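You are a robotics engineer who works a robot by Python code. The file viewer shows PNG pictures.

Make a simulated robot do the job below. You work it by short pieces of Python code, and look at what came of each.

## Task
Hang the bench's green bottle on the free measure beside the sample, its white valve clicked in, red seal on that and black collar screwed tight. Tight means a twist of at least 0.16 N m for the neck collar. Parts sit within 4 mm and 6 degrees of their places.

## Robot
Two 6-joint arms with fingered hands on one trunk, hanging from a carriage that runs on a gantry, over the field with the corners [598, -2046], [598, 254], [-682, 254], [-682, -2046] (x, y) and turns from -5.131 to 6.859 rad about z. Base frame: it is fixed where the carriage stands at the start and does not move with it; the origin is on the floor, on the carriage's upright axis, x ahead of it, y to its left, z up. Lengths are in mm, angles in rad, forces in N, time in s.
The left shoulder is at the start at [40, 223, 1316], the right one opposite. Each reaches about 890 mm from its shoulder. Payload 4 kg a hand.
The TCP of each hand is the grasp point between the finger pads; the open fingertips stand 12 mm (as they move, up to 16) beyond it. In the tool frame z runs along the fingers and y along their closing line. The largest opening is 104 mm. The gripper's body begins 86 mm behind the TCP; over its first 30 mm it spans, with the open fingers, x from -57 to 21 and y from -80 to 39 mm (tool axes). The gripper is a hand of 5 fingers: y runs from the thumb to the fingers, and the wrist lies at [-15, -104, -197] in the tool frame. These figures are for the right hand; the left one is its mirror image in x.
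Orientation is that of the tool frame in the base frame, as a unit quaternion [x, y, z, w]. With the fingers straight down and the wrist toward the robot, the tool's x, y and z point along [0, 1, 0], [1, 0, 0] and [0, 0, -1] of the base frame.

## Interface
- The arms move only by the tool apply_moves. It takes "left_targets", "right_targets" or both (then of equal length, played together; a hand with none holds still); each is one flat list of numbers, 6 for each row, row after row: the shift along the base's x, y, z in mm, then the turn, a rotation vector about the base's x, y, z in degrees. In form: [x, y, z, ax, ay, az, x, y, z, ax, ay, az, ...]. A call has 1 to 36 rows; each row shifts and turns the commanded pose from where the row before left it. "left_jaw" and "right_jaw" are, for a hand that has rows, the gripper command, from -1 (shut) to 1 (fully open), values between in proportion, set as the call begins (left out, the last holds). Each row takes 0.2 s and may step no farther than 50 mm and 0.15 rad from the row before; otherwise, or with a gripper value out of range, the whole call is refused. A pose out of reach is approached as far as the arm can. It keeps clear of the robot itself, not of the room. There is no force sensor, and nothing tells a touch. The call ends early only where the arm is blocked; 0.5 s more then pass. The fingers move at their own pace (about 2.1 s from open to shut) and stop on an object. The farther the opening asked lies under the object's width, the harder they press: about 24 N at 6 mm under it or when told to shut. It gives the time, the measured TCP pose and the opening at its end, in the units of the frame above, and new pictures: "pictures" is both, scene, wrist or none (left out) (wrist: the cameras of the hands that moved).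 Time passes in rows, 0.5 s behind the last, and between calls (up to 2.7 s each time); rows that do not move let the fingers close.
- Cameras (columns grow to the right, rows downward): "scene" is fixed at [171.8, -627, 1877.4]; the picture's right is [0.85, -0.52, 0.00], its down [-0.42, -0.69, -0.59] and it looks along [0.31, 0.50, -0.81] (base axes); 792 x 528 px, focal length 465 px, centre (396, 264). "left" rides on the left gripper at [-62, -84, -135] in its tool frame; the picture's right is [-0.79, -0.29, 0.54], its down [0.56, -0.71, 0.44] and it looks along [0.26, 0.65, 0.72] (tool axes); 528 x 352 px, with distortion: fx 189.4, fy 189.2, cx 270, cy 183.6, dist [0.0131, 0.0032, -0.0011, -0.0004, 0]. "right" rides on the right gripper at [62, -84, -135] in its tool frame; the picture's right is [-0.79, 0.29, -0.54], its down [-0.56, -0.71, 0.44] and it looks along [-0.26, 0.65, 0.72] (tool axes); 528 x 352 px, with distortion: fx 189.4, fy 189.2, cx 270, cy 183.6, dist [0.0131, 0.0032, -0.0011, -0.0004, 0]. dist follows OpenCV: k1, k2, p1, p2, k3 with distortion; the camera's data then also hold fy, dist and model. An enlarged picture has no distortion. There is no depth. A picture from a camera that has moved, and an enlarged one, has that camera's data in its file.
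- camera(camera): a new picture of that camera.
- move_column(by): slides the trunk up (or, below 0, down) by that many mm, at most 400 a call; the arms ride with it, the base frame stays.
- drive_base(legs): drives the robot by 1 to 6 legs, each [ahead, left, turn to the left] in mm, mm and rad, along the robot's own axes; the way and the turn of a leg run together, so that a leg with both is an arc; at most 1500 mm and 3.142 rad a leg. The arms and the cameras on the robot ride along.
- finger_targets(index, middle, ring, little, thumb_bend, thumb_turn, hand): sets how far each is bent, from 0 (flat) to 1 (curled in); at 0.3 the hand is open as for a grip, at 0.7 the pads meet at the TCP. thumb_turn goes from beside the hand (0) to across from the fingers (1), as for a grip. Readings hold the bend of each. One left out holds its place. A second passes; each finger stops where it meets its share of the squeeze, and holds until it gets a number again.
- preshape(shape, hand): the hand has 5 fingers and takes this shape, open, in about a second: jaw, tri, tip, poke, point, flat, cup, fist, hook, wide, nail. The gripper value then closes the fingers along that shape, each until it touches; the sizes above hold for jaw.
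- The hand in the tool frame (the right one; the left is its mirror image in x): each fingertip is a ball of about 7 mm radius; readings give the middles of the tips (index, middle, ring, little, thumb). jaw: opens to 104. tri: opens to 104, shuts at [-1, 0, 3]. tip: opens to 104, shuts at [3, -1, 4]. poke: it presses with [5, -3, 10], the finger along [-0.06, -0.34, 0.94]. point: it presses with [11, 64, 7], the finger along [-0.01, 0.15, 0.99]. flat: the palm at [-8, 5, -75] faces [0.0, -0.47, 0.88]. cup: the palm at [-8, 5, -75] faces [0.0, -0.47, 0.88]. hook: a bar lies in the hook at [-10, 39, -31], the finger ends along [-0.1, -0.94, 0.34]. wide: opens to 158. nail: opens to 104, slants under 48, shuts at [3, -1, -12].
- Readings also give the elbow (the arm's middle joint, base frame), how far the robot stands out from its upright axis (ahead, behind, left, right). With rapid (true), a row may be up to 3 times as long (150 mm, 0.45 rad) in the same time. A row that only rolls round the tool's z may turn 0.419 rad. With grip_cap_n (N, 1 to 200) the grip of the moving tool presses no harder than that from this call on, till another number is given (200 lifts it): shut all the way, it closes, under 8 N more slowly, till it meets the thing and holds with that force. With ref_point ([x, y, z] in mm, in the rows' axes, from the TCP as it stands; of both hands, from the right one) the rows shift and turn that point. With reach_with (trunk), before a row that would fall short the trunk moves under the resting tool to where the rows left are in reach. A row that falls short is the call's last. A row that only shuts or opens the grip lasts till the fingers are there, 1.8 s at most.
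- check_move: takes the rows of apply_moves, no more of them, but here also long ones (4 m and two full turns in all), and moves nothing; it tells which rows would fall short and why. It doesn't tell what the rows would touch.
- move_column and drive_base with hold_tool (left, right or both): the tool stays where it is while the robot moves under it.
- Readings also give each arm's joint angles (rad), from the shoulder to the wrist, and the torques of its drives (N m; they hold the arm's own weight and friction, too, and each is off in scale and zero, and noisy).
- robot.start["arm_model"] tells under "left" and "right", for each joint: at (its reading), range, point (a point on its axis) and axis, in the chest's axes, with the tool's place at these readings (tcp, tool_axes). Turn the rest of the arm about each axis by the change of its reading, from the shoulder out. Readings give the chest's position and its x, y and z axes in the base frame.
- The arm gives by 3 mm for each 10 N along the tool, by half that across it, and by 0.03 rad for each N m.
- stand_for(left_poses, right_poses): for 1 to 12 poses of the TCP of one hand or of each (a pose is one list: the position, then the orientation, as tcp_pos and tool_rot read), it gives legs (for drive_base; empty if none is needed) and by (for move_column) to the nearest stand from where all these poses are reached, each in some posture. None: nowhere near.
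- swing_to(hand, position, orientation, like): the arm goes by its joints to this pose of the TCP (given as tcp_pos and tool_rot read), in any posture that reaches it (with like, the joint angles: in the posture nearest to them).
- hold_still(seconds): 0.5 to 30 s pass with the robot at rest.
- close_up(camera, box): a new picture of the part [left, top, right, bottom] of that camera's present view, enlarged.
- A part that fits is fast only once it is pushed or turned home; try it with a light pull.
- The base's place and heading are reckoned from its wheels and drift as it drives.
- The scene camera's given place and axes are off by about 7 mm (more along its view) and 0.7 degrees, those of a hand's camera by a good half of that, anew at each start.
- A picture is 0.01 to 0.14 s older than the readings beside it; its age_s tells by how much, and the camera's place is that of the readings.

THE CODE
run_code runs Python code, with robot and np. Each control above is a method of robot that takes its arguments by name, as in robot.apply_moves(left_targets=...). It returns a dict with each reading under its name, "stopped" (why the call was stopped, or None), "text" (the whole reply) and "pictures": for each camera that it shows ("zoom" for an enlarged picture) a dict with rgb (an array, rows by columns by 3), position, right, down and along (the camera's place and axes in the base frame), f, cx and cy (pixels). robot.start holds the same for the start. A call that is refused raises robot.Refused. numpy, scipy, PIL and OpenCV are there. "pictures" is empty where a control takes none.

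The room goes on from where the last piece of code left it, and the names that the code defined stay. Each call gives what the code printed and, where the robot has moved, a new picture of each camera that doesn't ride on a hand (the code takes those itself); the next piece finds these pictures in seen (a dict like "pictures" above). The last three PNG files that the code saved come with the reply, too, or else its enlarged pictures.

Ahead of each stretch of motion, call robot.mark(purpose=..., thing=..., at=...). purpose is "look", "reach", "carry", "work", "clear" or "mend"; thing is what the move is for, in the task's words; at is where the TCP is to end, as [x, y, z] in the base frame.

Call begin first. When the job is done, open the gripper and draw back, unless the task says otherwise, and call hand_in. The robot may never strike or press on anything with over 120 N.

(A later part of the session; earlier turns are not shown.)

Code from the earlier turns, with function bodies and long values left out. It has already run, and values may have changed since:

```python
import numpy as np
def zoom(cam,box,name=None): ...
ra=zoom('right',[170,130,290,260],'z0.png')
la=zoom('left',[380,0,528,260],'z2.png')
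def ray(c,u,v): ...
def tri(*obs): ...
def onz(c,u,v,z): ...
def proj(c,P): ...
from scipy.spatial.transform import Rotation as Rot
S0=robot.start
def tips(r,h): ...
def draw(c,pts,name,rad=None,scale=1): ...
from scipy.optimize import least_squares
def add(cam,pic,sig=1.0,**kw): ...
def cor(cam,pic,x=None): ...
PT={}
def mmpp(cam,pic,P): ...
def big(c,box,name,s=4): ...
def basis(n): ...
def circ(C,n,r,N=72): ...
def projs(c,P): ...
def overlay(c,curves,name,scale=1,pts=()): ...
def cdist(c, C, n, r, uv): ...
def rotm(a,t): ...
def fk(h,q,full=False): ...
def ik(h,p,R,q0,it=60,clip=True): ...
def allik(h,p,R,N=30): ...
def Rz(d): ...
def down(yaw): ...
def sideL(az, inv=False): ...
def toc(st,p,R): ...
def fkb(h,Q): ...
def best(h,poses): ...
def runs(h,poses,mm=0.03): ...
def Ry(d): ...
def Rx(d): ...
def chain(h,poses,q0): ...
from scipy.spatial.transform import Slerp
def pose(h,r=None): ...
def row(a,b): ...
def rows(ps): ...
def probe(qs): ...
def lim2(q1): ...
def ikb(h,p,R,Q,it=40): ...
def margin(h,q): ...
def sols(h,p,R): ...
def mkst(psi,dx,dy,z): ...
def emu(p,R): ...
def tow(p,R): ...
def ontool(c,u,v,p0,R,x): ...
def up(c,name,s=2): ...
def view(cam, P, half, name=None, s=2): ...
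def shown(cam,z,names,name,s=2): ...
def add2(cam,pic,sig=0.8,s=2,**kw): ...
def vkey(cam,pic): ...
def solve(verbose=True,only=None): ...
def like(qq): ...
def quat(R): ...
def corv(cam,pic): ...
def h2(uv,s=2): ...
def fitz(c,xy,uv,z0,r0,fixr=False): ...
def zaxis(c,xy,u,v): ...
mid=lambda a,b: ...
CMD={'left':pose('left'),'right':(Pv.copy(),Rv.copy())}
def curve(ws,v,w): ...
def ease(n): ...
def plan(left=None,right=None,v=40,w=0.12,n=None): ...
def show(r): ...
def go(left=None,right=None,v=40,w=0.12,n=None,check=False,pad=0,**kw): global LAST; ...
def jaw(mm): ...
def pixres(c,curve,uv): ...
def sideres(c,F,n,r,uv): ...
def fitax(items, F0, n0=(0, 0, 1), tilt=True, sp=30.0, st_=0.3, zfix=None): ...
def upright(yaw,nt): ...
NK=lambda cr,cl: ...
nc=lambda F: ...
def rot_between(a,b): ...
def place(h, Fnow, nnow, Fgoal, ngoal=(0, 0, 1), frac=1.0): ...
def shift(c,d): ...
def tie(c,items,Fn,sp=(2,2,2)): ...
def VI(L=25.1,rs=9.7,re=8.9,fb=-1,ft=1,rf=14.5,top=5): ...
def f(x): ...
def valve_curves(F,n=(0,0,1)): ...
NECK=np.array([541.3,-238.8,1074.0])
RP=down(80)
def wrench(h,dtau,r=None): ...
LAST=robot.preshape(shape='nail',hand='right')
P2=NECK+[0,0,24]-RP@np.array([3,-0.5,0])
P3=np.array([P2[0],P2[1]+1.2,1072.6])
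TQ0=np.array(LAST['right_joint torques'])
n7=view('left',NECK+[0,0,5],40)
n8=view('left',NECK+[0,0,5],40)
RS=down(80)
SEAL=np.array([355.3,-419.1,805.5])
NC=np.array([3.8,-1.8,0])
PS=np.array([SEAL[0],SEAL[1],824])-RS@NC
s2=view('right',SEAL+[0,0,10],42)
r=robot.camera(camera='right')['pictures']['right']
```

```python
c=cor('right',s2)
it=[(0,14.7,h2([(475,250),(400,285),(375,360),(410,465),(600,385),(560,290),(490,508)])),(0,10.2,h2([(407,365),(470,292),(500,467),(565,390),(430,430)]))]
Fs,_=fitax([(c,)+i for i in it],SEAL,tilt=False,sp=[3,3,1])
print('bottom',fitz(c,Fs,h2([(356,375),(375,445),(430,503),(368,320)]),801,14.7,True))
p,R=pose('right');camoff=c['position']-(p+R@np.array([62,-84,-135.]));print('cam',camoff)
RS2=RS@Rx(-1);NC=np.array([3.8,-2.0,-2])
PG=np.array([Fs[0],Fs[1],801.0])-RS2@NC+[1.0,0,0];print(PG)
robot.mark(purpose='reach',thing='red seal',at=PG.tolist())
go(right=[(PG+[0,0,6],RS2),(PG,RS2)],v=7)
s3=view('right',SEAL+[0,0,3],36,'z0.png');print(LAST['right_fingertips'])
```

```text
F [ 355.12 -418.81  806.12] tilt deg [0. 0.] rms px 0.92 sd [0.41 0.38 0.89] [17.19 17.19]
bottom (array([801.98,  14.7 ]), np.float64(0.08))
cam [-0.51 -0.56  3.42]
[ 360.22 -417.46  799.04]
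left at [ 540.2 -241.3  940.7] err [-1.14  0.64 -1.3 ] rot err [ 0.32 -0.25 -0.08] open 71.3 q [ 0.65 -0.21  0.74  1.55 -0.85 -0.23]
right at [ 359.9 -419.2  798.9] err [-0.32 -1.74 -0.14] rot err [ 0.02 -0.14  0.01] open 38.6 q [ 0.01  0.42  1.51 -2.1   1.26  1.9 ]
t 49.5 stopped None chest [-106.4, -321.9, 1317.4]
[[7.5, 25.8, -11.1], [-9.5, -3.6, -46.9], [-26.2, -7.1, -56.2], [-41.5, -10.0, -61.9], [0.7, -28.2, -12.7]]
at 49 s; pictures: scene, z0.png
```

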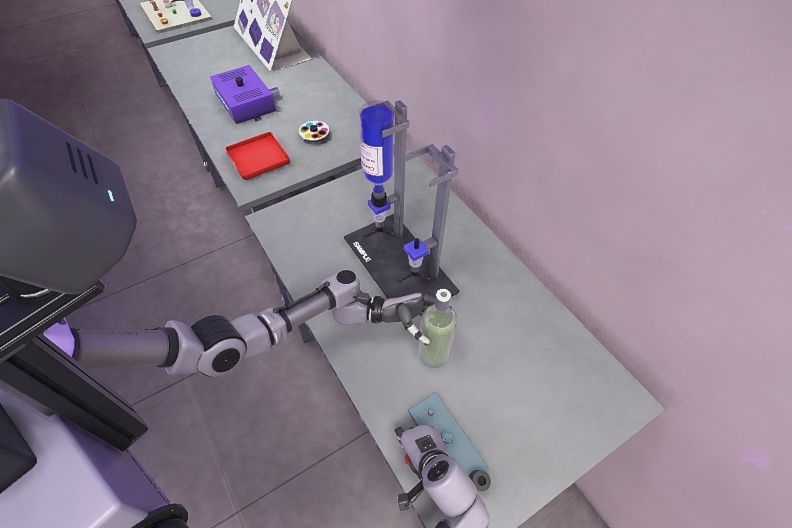

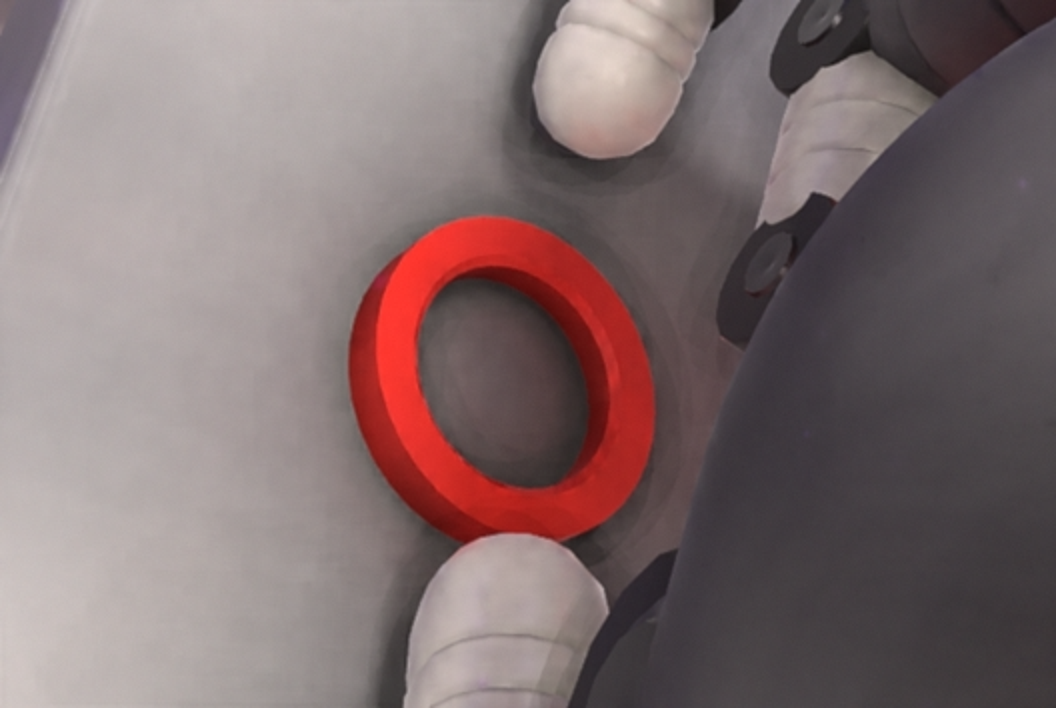

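```python
c3=cor('right',s3)
it3=[(0,14.7,h2([(490,215),(405,252),(377,345),(410,460),(655,405),(610,285),(600,528)])),(-4.15,14.7,h2([(349,370),(375,460),(440,528),(365,300)]))]
F3,_=fitax([(c3,)+i for i in it3],Fs,tilt=False,sp=[3,3,3])
def toolof(c,h='right'):
    # tool pose that goes with a picture's own (uncorrected) camera data
    M=np.array([c['right'],c['down'],c['along']]).T;R=M@CAMR[h].T;return np.array(c['position'])-R@CAMP[h],R
CAMR={};CAMP={}
for h,pic in (('right',ra),('left',la)):
    p,R=pose(h,S0);CAMR[h]=R.T@np.array([pic['right'],pic['down'],pic['along']]).T;CAMP[h]=R.T@(pic['position']-p);print(h,CAMP[h])
for pic,Fx in ((s2,Fs),(s3,F3)):
    p,R=toolof(pic);print(p,R.T@(Fx-p))
print(LAST['right_joint torques'])
```

```text
F [ 356.03 -418.7   805.55] tilt deg [0. 0.] rms px 0.71 sd [0.35 0.38 0.68] [17.19 17.19]
right [  64.1   -84.   -137.93]
left [ -61.5  -83.3 -134.9]
[ 360.06 -417.07  823.29] [ 4.53 -2.64 17.17]
[ 362.72 -416.99  797.59] [ 6.26 -2.7  -8.03]
[7.86, 6.46, -0.22, 6.44, 1.35, -0.18, 0.11]
at 49 s; pictures: none, as the robot has not moved
```

```python
CAMP={'right':np.array([62,-84,-135.]),'left':np.array([-62,-84,-135.])}
PG2=PG-[0,0,1.5]
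go(right=[(PG2,RS2)],n=1)
go(right=[(PG2,RS2)],n=1,right_jaw=-1,grip_cap_n=5);print(LAST['right_fingertips'])
s3=view('right',SEAL+[0,0,3],36,'z0.png')
robot.mark(purpose='carry',thing='red seal',at=[545,-238,1076])
go(right=[(PG2+[0,0,24],RS2)],n=3);print(LAST['right_fingertips'])
s4=view('right',SEAL+[0,0,27],36,'z1.png')
```

```text
left at [ 540.2 -241.3  940.7] err [-1.14  0.64 -1.3 ] rot err [ 0.32 -0.25 -0.08] open 71.3 q [ 0.65 -0.21  0.74  1.55 -0.85 -0.23]
right at [ 360.3 -418.3  797.8] err [ 0.08 -0.84  0.26] rot err [ 0.02 -0.14  0.01] open 38.6 q [ 0.01  0.41  1.51 -2.1   1.26  1.89]
t 50.2 stopped None chest [-106.4, -321.9, 1317.4]
left at [ 540.2 -241.3  940.7] err [-1.14  0.64 -1.3 ] rot err [ 0.32 -0.25 -0.08] open 71.3 q [ 0.65 -0.21  0.74  1.55 -0.85 -0.22]
right at [ 360.5 -418.6  798.3] err [ 0.28 -1.14  0.76] rot err [ 0.01 -0.26  0.01] open 22.3 q [ 0.01  0.41  1.51 -2.1   1.26  1.9 ]
t 51.7 stopped None chest [-106.4, -322.0, 1317.4]
[[6.5, 16.3, -12.7], [-9.2, -2.6, -50.3], [-26.7, -7.3, -59.8], [-42.4, -9.9, -65.0], [-0.6, -21.6, -13.0]]
left at [ 540.2 -241.4  940.7] err [-1.14  0.54 -1.3 ] rot err [ 0.32 -0.25 -0.08] open 71.0 q [ 0.65 -0.21  0.74  1.55 -0.85 -0.22]
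right at [ 359.1 -418.7  822.3] err [-1.12 -1.24  0.76] rot err [ 0.02 -0.14  0.01] open 21.7 q [ 0.01  0.44  1.57 -2.09  1.3   1.96]
t 52.9 stopped None chest [-106.4, -322.0, 1317.4]
[[7.1, 16.3, -11.0], [-9.9, -3.5, -56.9], [-26.9, -6.0, -63.6], [-43.1, -7.6, -68.8], [1.0, -21.7, -12.8]]
at 53 s; pictures: scene, z0.png, z1.png
```

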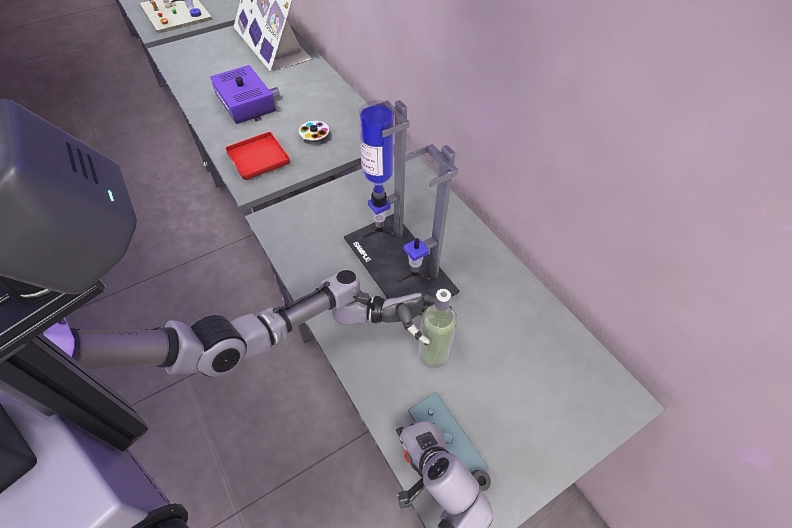

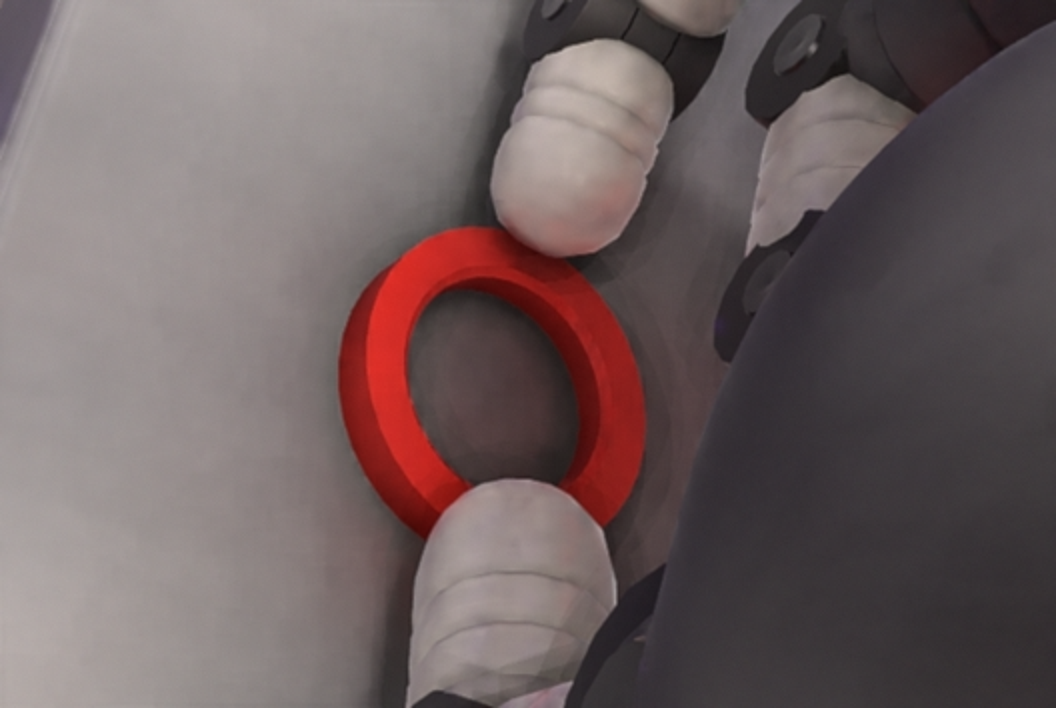

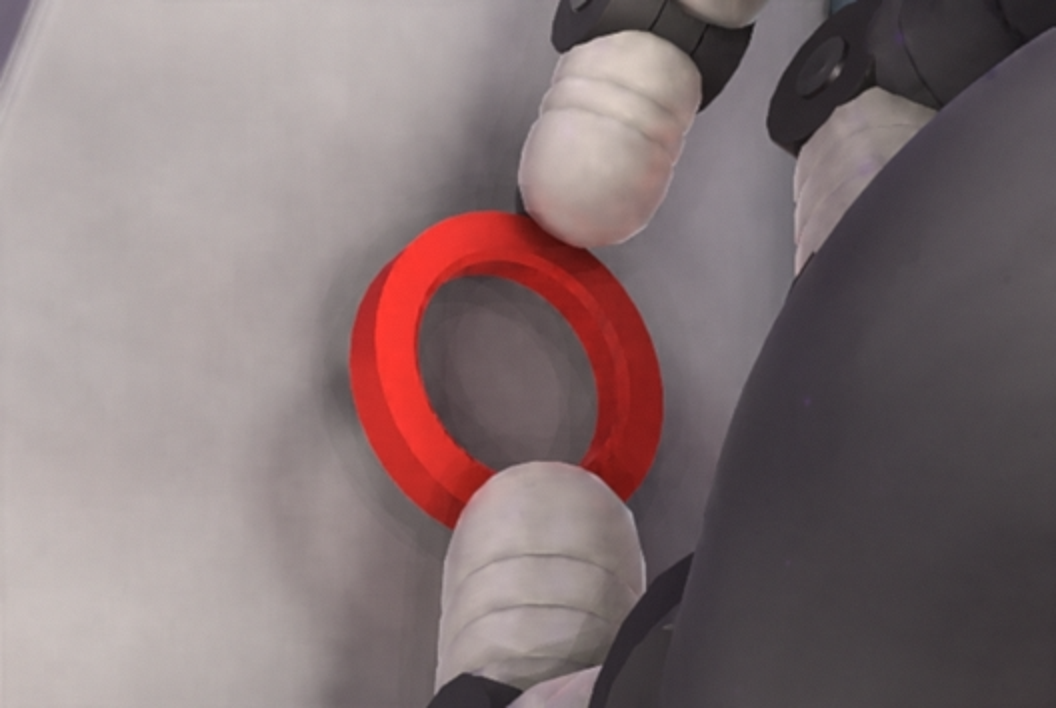

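```python
c4=cor('right',s4)
it4=[(0,14.7,h2([(485,211),(405,250),(376,335),(410,450),(663,400),(620,285),(635,495),(455,497)])),(-4.15,14.7,h2([(350,360),(375,450),(440,520),(365,295)]))]
F4,n4_=fitax([(c4,)+i for i in it4],Fs+[0,0,24],sp=[3,3,3])
p,R=toolof(s4);STt=R.T@(F4-p);SN=R.T@n4_;print(STt,SN)
RS3=upright(80,SN) if np.degrees(np.arccos(-SN[2]))>1 else RS
PH=np.array([540.4,-239.8,1080.3+4.2+8])-RS3@STt;print(PH)
robot.mark(purpose='carry',thing='red seal',at=(PH-[0,0,11]).tolist())
go(right=[([385,-402,910],RS2),([450,-345,1045],RS3),([510,-275,1097],RS3),(PH,RS3)],v=36);print(LAST['right_fingertips'])
n6=view('right',NECK+[0,0,10],36,'z0.png');n7=view('left',NECK+[0,0,8],44,'z1.png')
```

```text
F [ 355.25 -419.51  830.96] tilt deg [-1.85  1.62] rms px 0.51 sd [0.43 0.48 0.83] [1.07 0.94]
[ 5.18 -2.83 -5.68] [ 0.03  0.04 -1.  ]
[ 545.84 -237.65 1086.77]
left at [ 540.3 -241.4  940.7] err [-1.04  0.54 -1.3 ] rot err [ 0.32 -0.25 -0.08] open 71.0 q [ 0.65 -0.21  0.74  1.55 -0.85 -0.23]
right at [ 546.  -236.4 1086.7] err [ 0.16  1.25 -0.07] rot err [-0.12 -0.06 -0.1 ] open 21.7 q [ 0.96  0.09  1.05 -2.45  1.68  2.18]
t 56.0 stopped None chest [-106.3, -321.9, 1317.4]
[[7.1, 16.3, -11.0], [-9.9, -3.5, -56.9], [-26.9, -6.0, -63.6], [-43.1, -7.6, -68.8], [1.0, -21.7, -12.8]]
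at 56 s; pictures: scene, z0.png, z1.png
```

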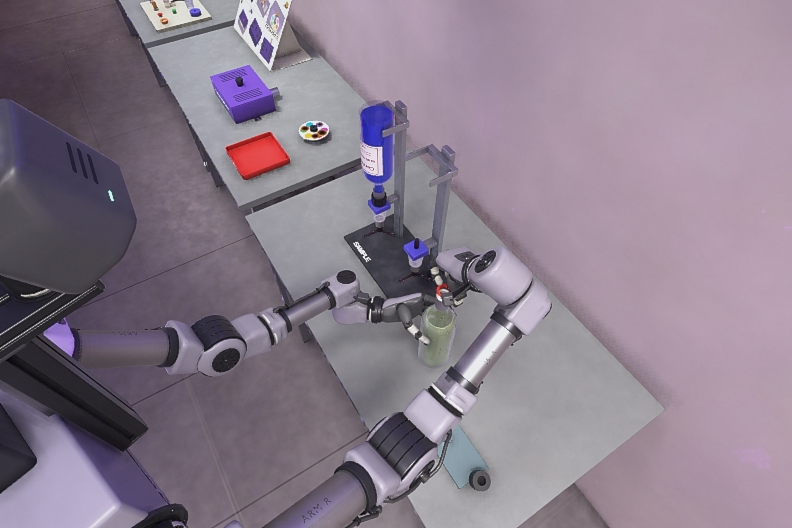

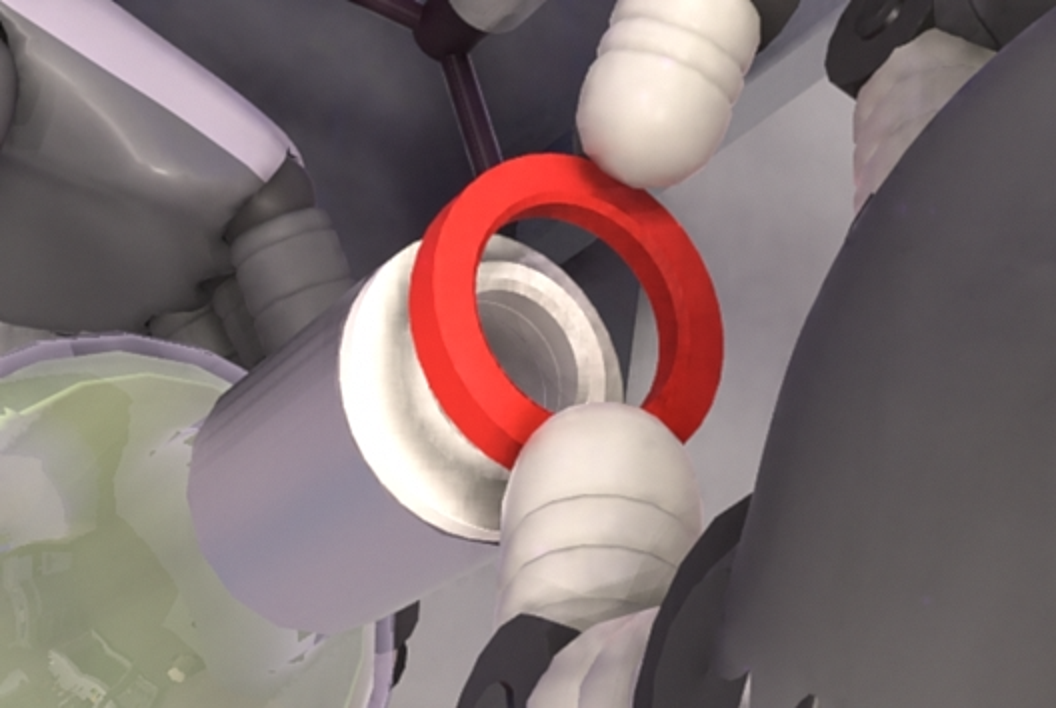

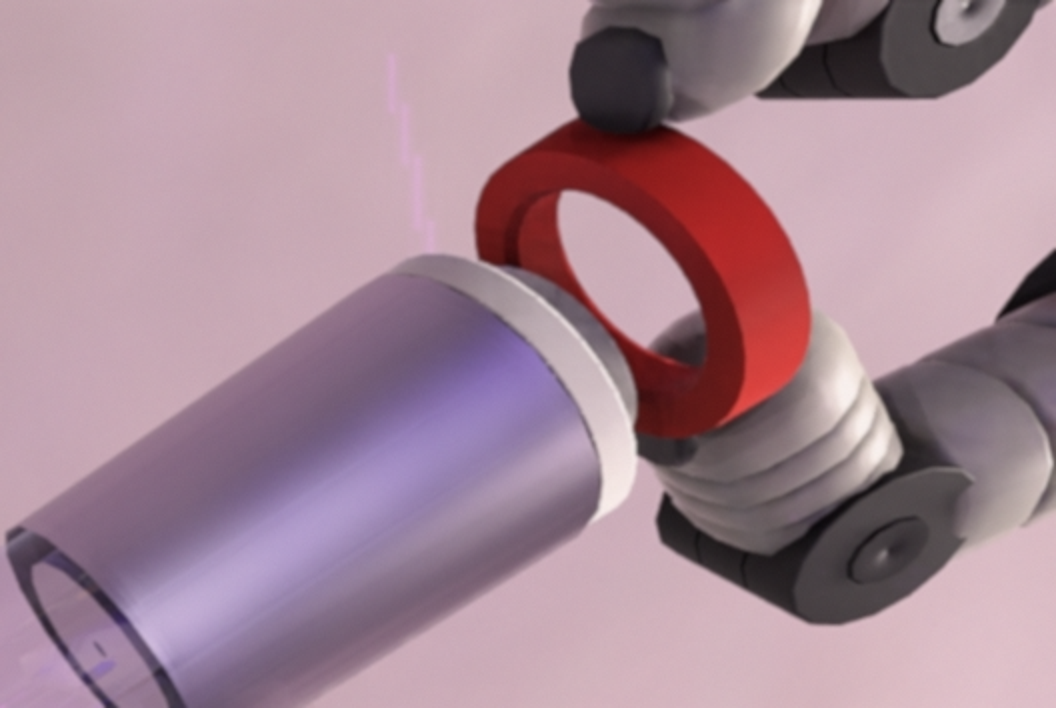

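```python
nR=[(2.8,14.0,h2([(345,370),(360,300),(375,455),(450,525),(622,385),(560,262)])),(0,14.0,h2([(340,365)])),(None,14.6,h2([(300,325),(230,395),(400,603),(480,553)])),(-35.5,14.6,h2([(189,480),(215,570),(280,625),(200,430)])),(6.3,7.25,h2([(500,290),(577,380),(550,320)]))]
nL=[(0,14.6,h2([(430,277),(500,318),(560,385),(598,460)])),(None,14.6,h2([(380,275),(60,495),(570,540),(290,700)])),(-35.5,14.6,h2([(8,550),(40,610)])),(2.8,14.0,h2([(450,253),(530,292),(600,375),(636,460)]))]
cr=tie(cor('right',n6),nR,NECK,(.7,.7,.7));cl=tie(cor('left',n7),nL,NECK,(.4,.4,.4))
def RI_(t,ro,ri):
    return [(cr,0,ro,h2([(545,153),(470,185),(436,275),(470,390),(723,340),(680,228),(695,432)])),(cr,-t,ro,h2([(409,300),(435,395),(495,460),(425,235)])),
     (cl,-t,ro,h2([(476,225),(495,175),(560,151),(660,205),(745,360),(725,420),(670,437)])),(cl,0,ro,h2([(700,143),(780,225),(810,320),(795,378)])),(cl,-t+0.7,ri,h2([(580,189),(660,245),(706,330)]))]
def f(x):
    n=np.array([x[3],x[4],1]);n/=np.linalg.norm(n);F=x[:3]
    return np.concatenate([pixres(c,circ(F+o*n,n,rad,120),uv) for c,o,rad,uv in RI_(*x[5:])]+[(x[5:]-[4.5,14.7,10])/1.])
s=least_squares(f,np.r_[NECK+[0,0,18],0,0,4.5,14.7,10],loss='soft_l1',x_scale=[1,1,1,.03,.03]+[1]*3);print(s.x,np.sqrt(np.mean(s.fun**2)))
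F=s.x[:3];n=np.array([s.x[3],s.x[4],1]);n/=np.linalg.norm(n);SD=s.x[5:];print('bottom-neck',F-SD[0]*n-NECK,np.degrees(n[:2]))
cv=[circ(F,n,SD[1]),circ(F-SD[0]*n,n,SD[1]),circ(NECK+[0,0,2.8],[0,0,1],14),circ(NECK+[0,0,6.3],[0,0,1],9.5)]
overlay(cr,cv,'z0.png',2);overlay(cl,cv,'z1.png',2)
```

```text
F [ 539.91 -238.54 1074.36] tilt deg [0. 0.] rms px 2.96 sd [0.23 0.28 0.55] [17.19 17.19]
F [ 541.56 -239.28 1074.27] tilt deg [0. 0.] rms px 2.24 sd [0.32 0.31 0.21] [17.19 17.19]
[ 542.13 -237.14 1092.09   -0.05    0.02    4.93   14.71   10.12] 1.0569191650923957
bottom-neck [ 1.1   1.56 13.17] [-3.14  1.15]
at 56 s; pictures: z0.png, z1.png
```

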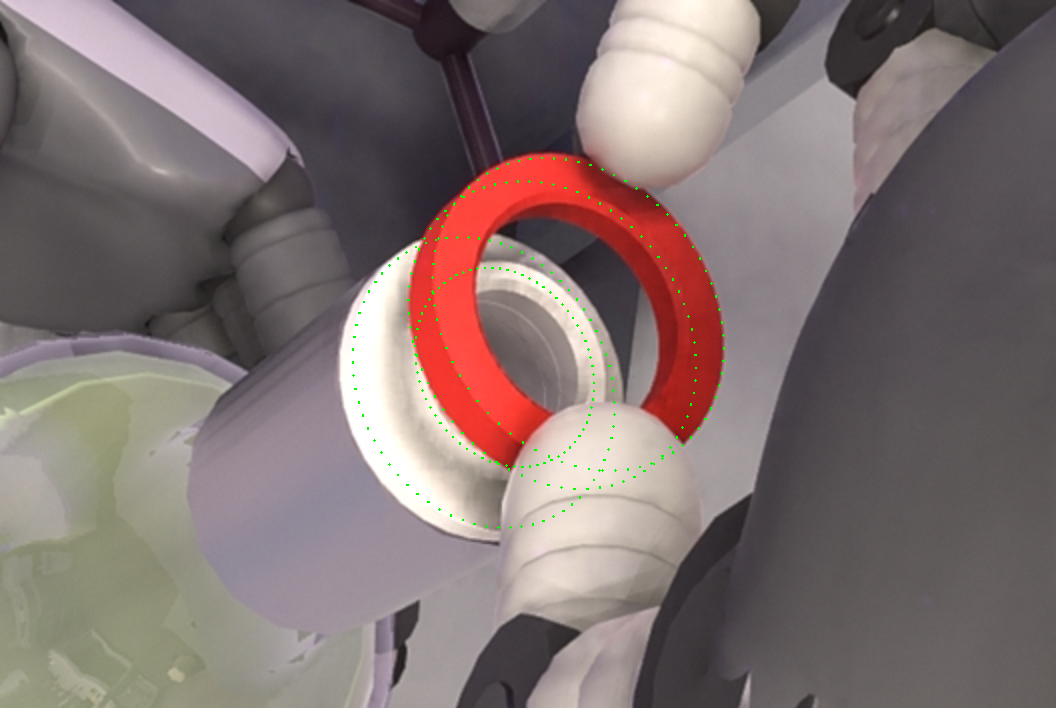

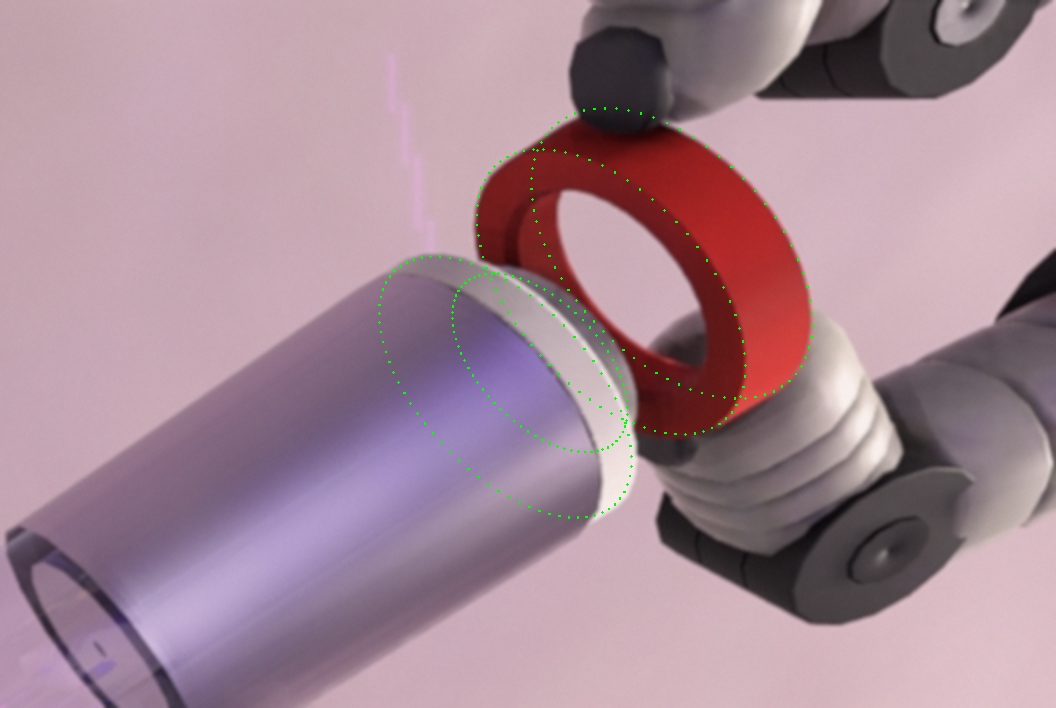

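```python
cr0,cl0=cor('right',n6),cor('left',n7);Zu=np.array([0,0,1.])
def allres(items):
    return np.concatenate([sideres(c,F,n,rad,uv) if o is None else pixres(c,circ(F+o*n,n,rad,120),uv) for c,F,n,o,rad,uv in items])
def model(x):
    cr,cl=shift(cr0,x[0:3]),shift(cl0,x[3:6]);F=x[6:9];n=np.array([x[9],x[10],1]);n/=np.linalg.norm(n)
    rn,rf,tf,hs,rs,ls,t,ro,ri=x[11:]
    it=[(cr,NECK,Zu)+i for i in [(tf,rf,h2([(345,370),(360,300),(375,455),(622,385),(560,262)])),(0,rf,h2([(340,365),(450,532)])),(None,rn,h2([(300,325),(230,395),(400,603),(480,553)])),(-ls,rn,h2([(189,480),(215,570),(280,625),(200,430)])),(hs,7.3,h2([(500,290),(577,380),(550,320)])),(hs,rs,h2([(500,261),(570,295),(606,375)]))]]
    it+=[(cl,NECK,Zu)+i for i in [(0,rn,h2([(430,277),(500,318),(560,385),(598,460)])),(None,rn,h2([(380,275),(60,495),(570,540),(290,700)])),(-ls,rn,h2([(8,550),(40,610)])),(tf,rf,h2([(450,253),(530,292),(600,375),(636,460)])),(hs,rs,h2([(520,268),(590,310),(636,400)]))]]
    it+=[(cr if c is crr else cl,F,n,o,rad,uv) for c,o,rad,uv in RI_(t,ro,ri)]
    return it,cr,cl,F,n
crr=cr
pr=np.array([14.6,14.6,3,7.5,9.8,35.5,5,14.7,10.1])
f=lambda x:np.r_[allres(model(x)[0]),x[:6]/1.5,(x[11:]-pr)/[.3,.5,1,2,.5,1,1,.3,.5]]
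s=least_squares(f,np.r_[np.zeros(6),F,n[:2],pr],loss='soft_l1',x_scale=[1]*9+[.03]*2+[1]*9);print(s.x,np.sqrt(np.mean(s.fun**2)))
_,cr2,cl2,F,n=model(s.x);DIM=dict(zip('rn rf tf hs rs ls t ro ri'.split(),s.x[11:]));print('bottom-neck',F-DIM['t']*n-NECK,np.degrees(n[:2]))
cv=[circ(F,n,DIM['ro']),circ(F-DIM['t']*n,n,DIM['ro']),circ(NECK+[0,0,DIM['tf']],Zu,DIM['rf']),circ(NECK+[0,0,DIM['hs']],Zu,DIM['rs'])]
overlay(cr2,cv,'z0.png',2);overlay(cl2,cv,'z1.png',2)
```

```text
[   1.29   -0.27   -0.69   -1.15    1.37   -0.83  541.95 -237.21 1092.01   -0.05    0.     14.5    14.71    2.67    6.57   10.34   35.72    4.95   14.7
   10.16] 1.3076965586276763
bottom-neck [ 0.88  1.56 13.06] [-2.7   0.27]
at 56 s; pictures: z0.png, z1.png
```

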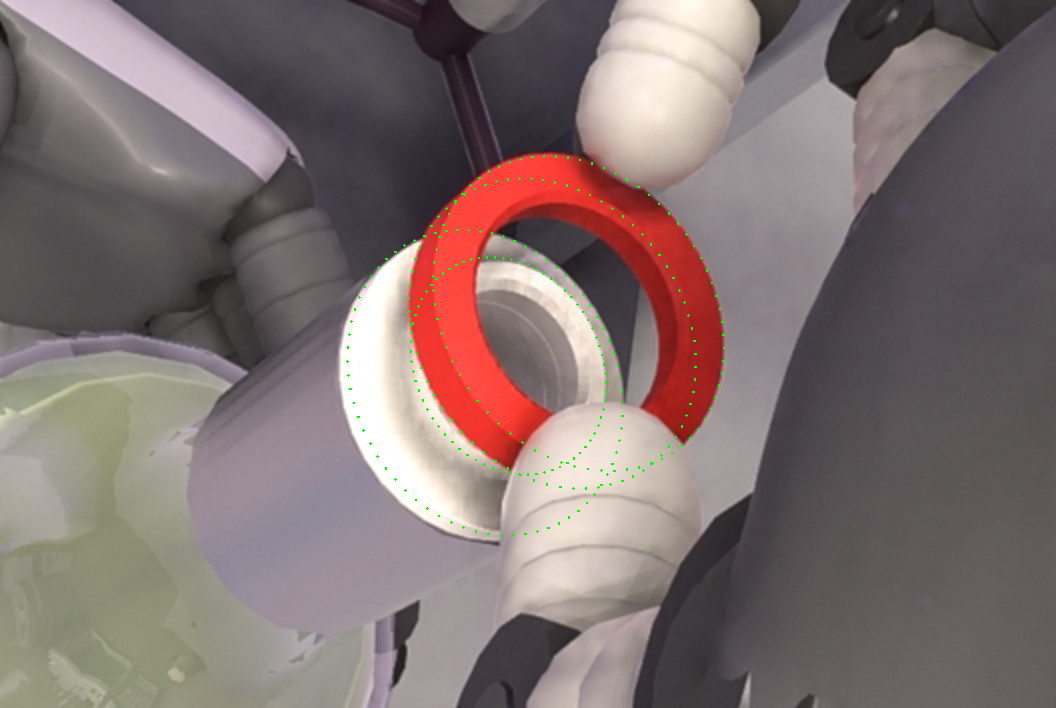

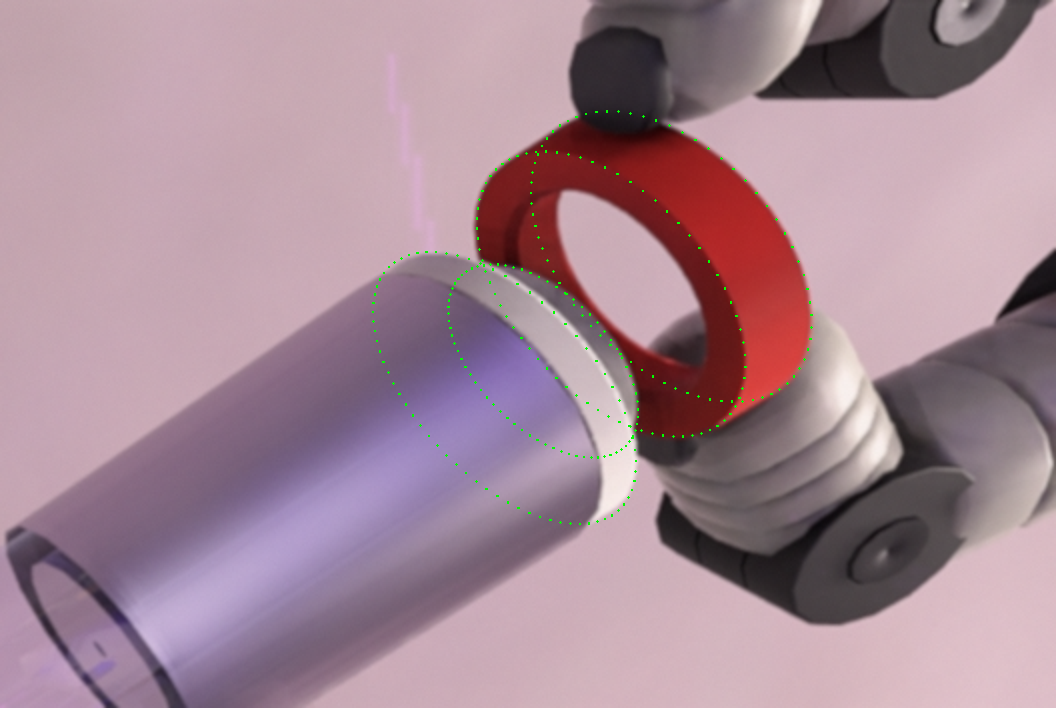

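```python
b=F-DIM['t']*n
w1=place('right',b,n,NECK+[0,0,8.0])
go(right=[w1],n=3)
n6=view('right',NECK+[0,0,8],33,'z0.png');n7=view('left',NECK+[0,0,6],40,'z1.png')
```

```text
left at [ 540.3 -241.4  940.7] err [-1.04  0.54 -1.3 ] rot err [ 0.32 -0.25 -0.08] open 71.0 q [ 0.65 -0.21  0.74  1.55 -0.85 -0.23]
right at [ 545.1 -239.8 1082.2] err [ 0.16 -0.59  0.67] rot err [0.1  0.07 0.06] open 21.7 q [ 0.97  0.1   0.99 -2.43  1.69  2.19]
t 57.1 stopped None chest [-106.3, -322.0, 1317.4]
at 57 s; pictures: scene, z0.png, z1.png
```

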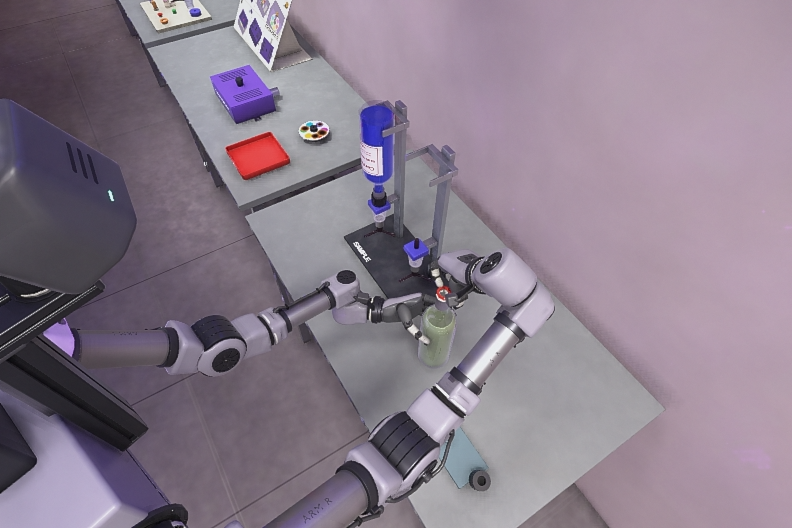

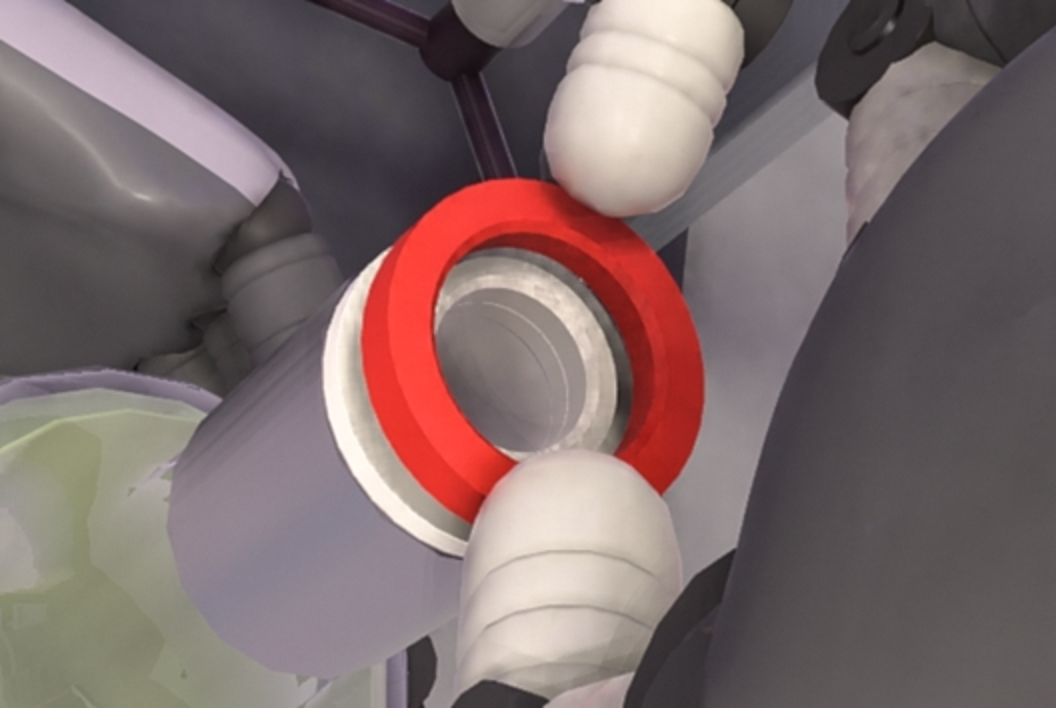

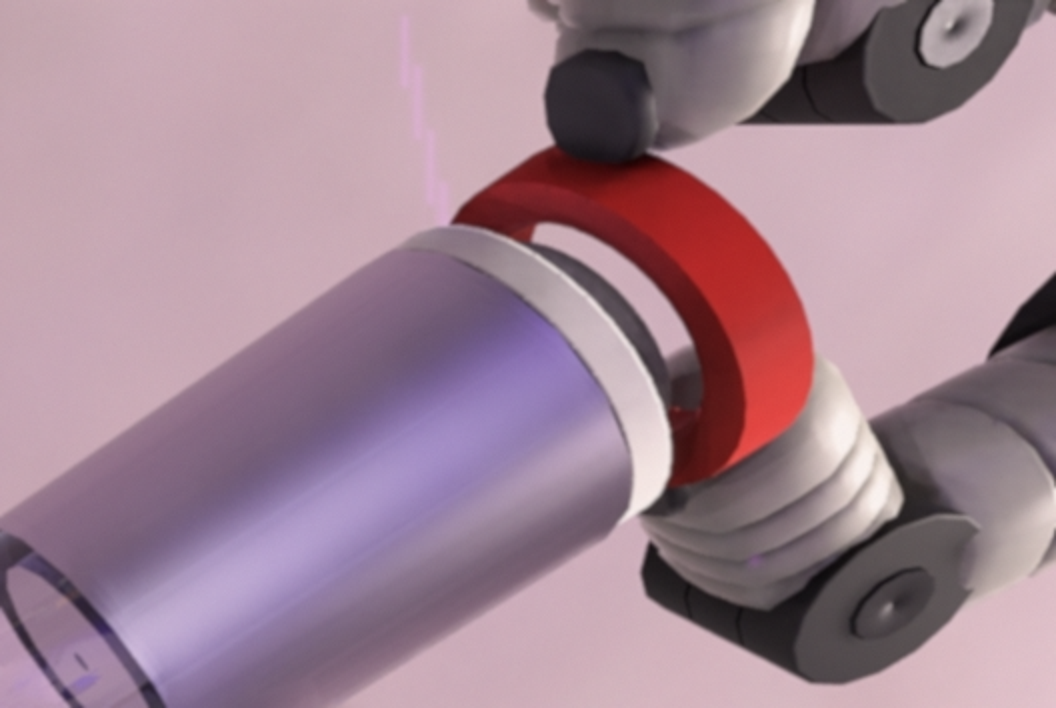

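```python
def relfit(cr0,cl0,fixR,fixL,movR,movL,F0,base=None,n0=(0,0)):
    base=NECK if base is None else base
    def model(x):
        cr,cl=shift(cr0,x[0:3]),shift(cl0,x[3:6]);F=x[6:9];n=np.array([x[9],x[10],1]);n/=np.linalg.norm(n)
        return [(cr,base,Zu)+i for i in fixR]+[(cl,base,Zu)+i for i in fixL]+[(cr,F,n)+i for i in movR]+[(cl,F,n)+i for i in movL],cr,cl,F,n
    s=least_squares(lambda x:np.r_[allres(model(x)[0]),x[:6]/1.5,x[9:]/.5],np.r_[np.zeros(6),F0,n0],loss='soft_l1',x_scale=[1]*9+[.03]*2)
    _,cr,cl,F,n=model(s.x);print('cams',s.x[:6],'rms',np.sqrt(np.mean(s.fun**2)).round(2),'F-base',F-base,'tilt',np.degrees(n[:2]));return cr,cl,F,n
D=DIM
fR=[(0,D['rf'],h2([(323,370),(335,300),(360,485),(440,550)])),(None,D['rn'],h2([(290,340),(200,425),(400,648),(450,620)])),(-D['ls'],D['rn'],h2([(168,510),(190,605),(270,670)])),(D['hs'],7.3,h2([(490,287),(585,390),(550,315),(570,432)]))]
fL=[(0,D['rn'],h2([(440,254),(520,298),(590,372),(630,460)])),(None,D['rn'],h2([(380,262),(50,485),(600,540),(340,700)])),(D['tf'],D['rf'],h2([(460,224),(550,265),(635,355),(672,450)]))]
mR=[(0,D['ro'],h2([(520,178),(430,212),(387,310),(425,435),(705,380),(660,255),(675,480)])),(-D['t'],D['ro'],h2([(361,335),(390,440),(455,511),(380,268)]))]
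mL=[(-D['t'],D['ro'],h2([(540,181),(650,238),(745,400),(730,455),(690,483)])),(0,D['ro'],h2([(700,178),(780,260),(814,350),(800,410)])),(-D['t']+.7,D['ri'],h2([(560,221),(650,275),(705,375)]))]
cr2,cl2,F,n=relfit(cor('right',n6),cor('left',n7),fR,fL,mR,mL,NECK+[0,0,13])
```

```text
cams [ 1.23  0.13  0.58 -0.92  1.3  -0.75] rms 1.04 F-base [ 0.33 -0.41 13.39] tilt [-0.25 -0.25]
at 57 s; pictures: none, as the robot has not moved
```

```python
p,R=CMD['right'];Pd=p+[-0.3,0.4,-6.3]
robot.mark(purpose='carry',thing='red seal',at=Pd.tolist())
go(right=[(p+[-0.3,0.4,-1.5],R),(Pd,R)],n=3);print(LAST['right_fingertips'])
n6=view('right',NECK+[0,0,6],33,'z0.png');n7=view('left',NECK+[0,0,4],40,'z1.png')
```

```text
left at [ 540.3 -241.4  940.7] err [-1.04  0.54 -1.3 ] rot err [ 0.32 -0.25 -0.08] open 71.0 q [ 0.65 -0.21  0.74  1.55 -0.85 -0.23]
right at [ 544.3 -240.1 1076.8] err [-0.34 -1.29  1.57] rot err [0.1  0.07 0.06] open 21.7 q [ 0.96  0.1   0.99 -2.43  1.68  2.18]
t 58.2 stopped None chest [-106.3, -321.9, 1317.4]
[[7.1, 16.3, -11.0], [-9.9, -3.5, -56.9], [-26.9, -6.0, -63.6], [-43.1, -7.6, -68.8], [1.0, -21.7, -12.8]]
at 58 s; pictures: scene, z0.png, z1.png
```

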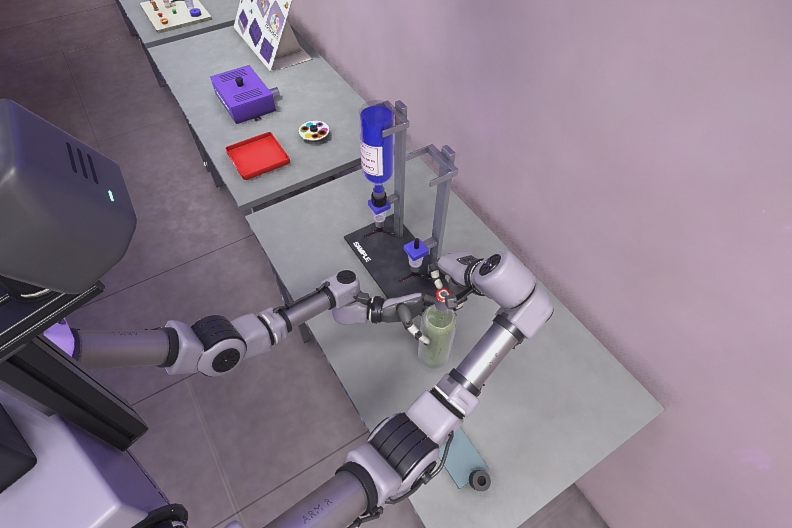

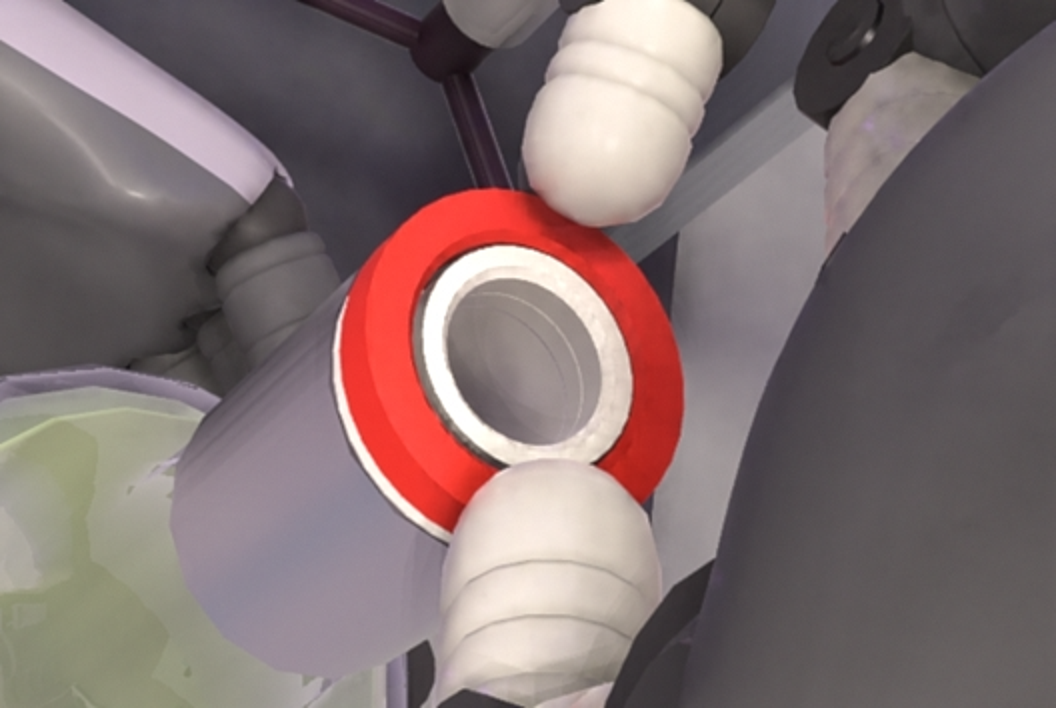

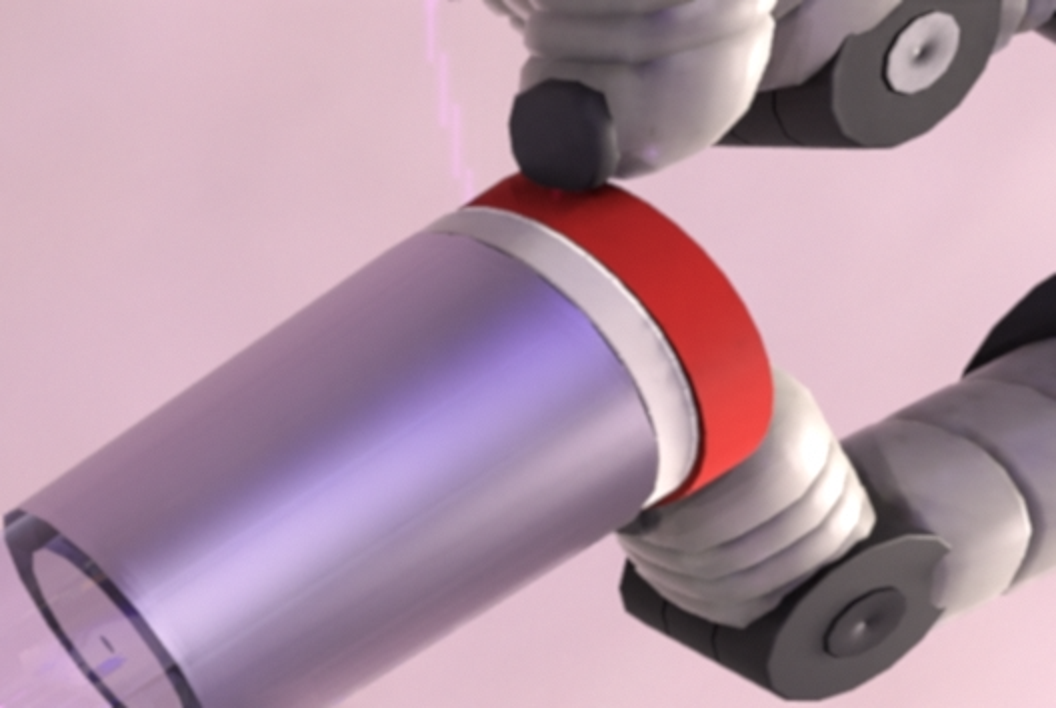

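```python
p,R=CMD['right']
robot.mark(purpose='clear',thing='red seal',at=(p+[0,0,20]).tolist())
go(right=[(p+[0,0,0.7],R)],n=1,right_jaw=jaw(44))
CT=np.array([451.0,-539.8,830.3]);CN=np.array([0.0247,-0.3339,0.9423]);CN/=np.linalg.norm(CN)
RC=rot_between(Zu,CN)@down(45)
PC=CT+CN*45;print(sols('right',CT-CN*7,RC),sols('right',PC,RC))
robot.mark(purpose='reach',thing='black collar',at=(CT-CN*7).tolist())
sl=Slerp([0,1],Rot.from_matrix([R,RC]))
go(right=[(p+[0,0,20],R),([525,-300,1095],sl(.15).as_matrix()),([475,-480,990],sl(.7).as_matrix()),(PC,RC)])
LAST=robot.preshape(shape='tri',hand='right');print(LAST['right_fingertips'])
k1=view('right',CT-CN*8,36,'z0.png');k2=view('scene',NECK+[0,0,5],17,'z1.png')
r=robot.camera(camera='right')['pictures']['right'];up(r,'z2.png')
```

```text
left at [ 540.3 -241.4  940.7] err [-1.04  0.54 -1.3 ] rot err [ 0.32 -0.25 -0.08] open 71.0 q [ 0.65 -0.21  0.74  1.55 -0.85 -0.23]
right at [ 544.3 -240.1 1076.6] err [-0.34 -1.29  0.67] rot err [0.1  0.07 0.06] open 43.3 q [ 0.96  0.1   0.99 -2.43  1.68  2.18]
t 59.9 stopped None chest [-106.3, -321.9, 1317.4]
[([-0.03, 0.66, 1.62, 1.34, -0.93, -0.6], 0.85), ([0.01, 0.66, 1.18, -1.5, 0.93, 2.04], 0.85)] [([-0.08, 0.81, 1.73, 1.42, -0.9, -0.49], 0.78), ([-0.03, 0.78, 1.3, -1.44, 0.93, 2.15], 0.85)]
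left at [ 540.2 -241.3  940.7] err [-1.14  0.64 -1.3 ] rot err [ 0.32 -0.25 -0.08] open 71.0 q [ 0.65 -0.21  0.74  1.55 -0.85 -0.23]
right at [ 452.4 -554.7  872.4] err [ 0.29  0.13 -0.3 ] rot err [-0.21  0.24  0.3 ] open 43.3 q [-0.02  0.78  1.3  -1.45  0.94  2.15]
t 63.8 stopped None chest [-106.4, -321.9, 1317.3]
[[11.5, 58.1, 3.3], [-9.8, 51.6, 4.5], [-25.6, -7.4, -55.1], [-41.6, -9.5, -62.3], [-1.0, -58.8, 2.0]]
at 65 s; pictures: scene, z0.png, z1.png, z2.png
```

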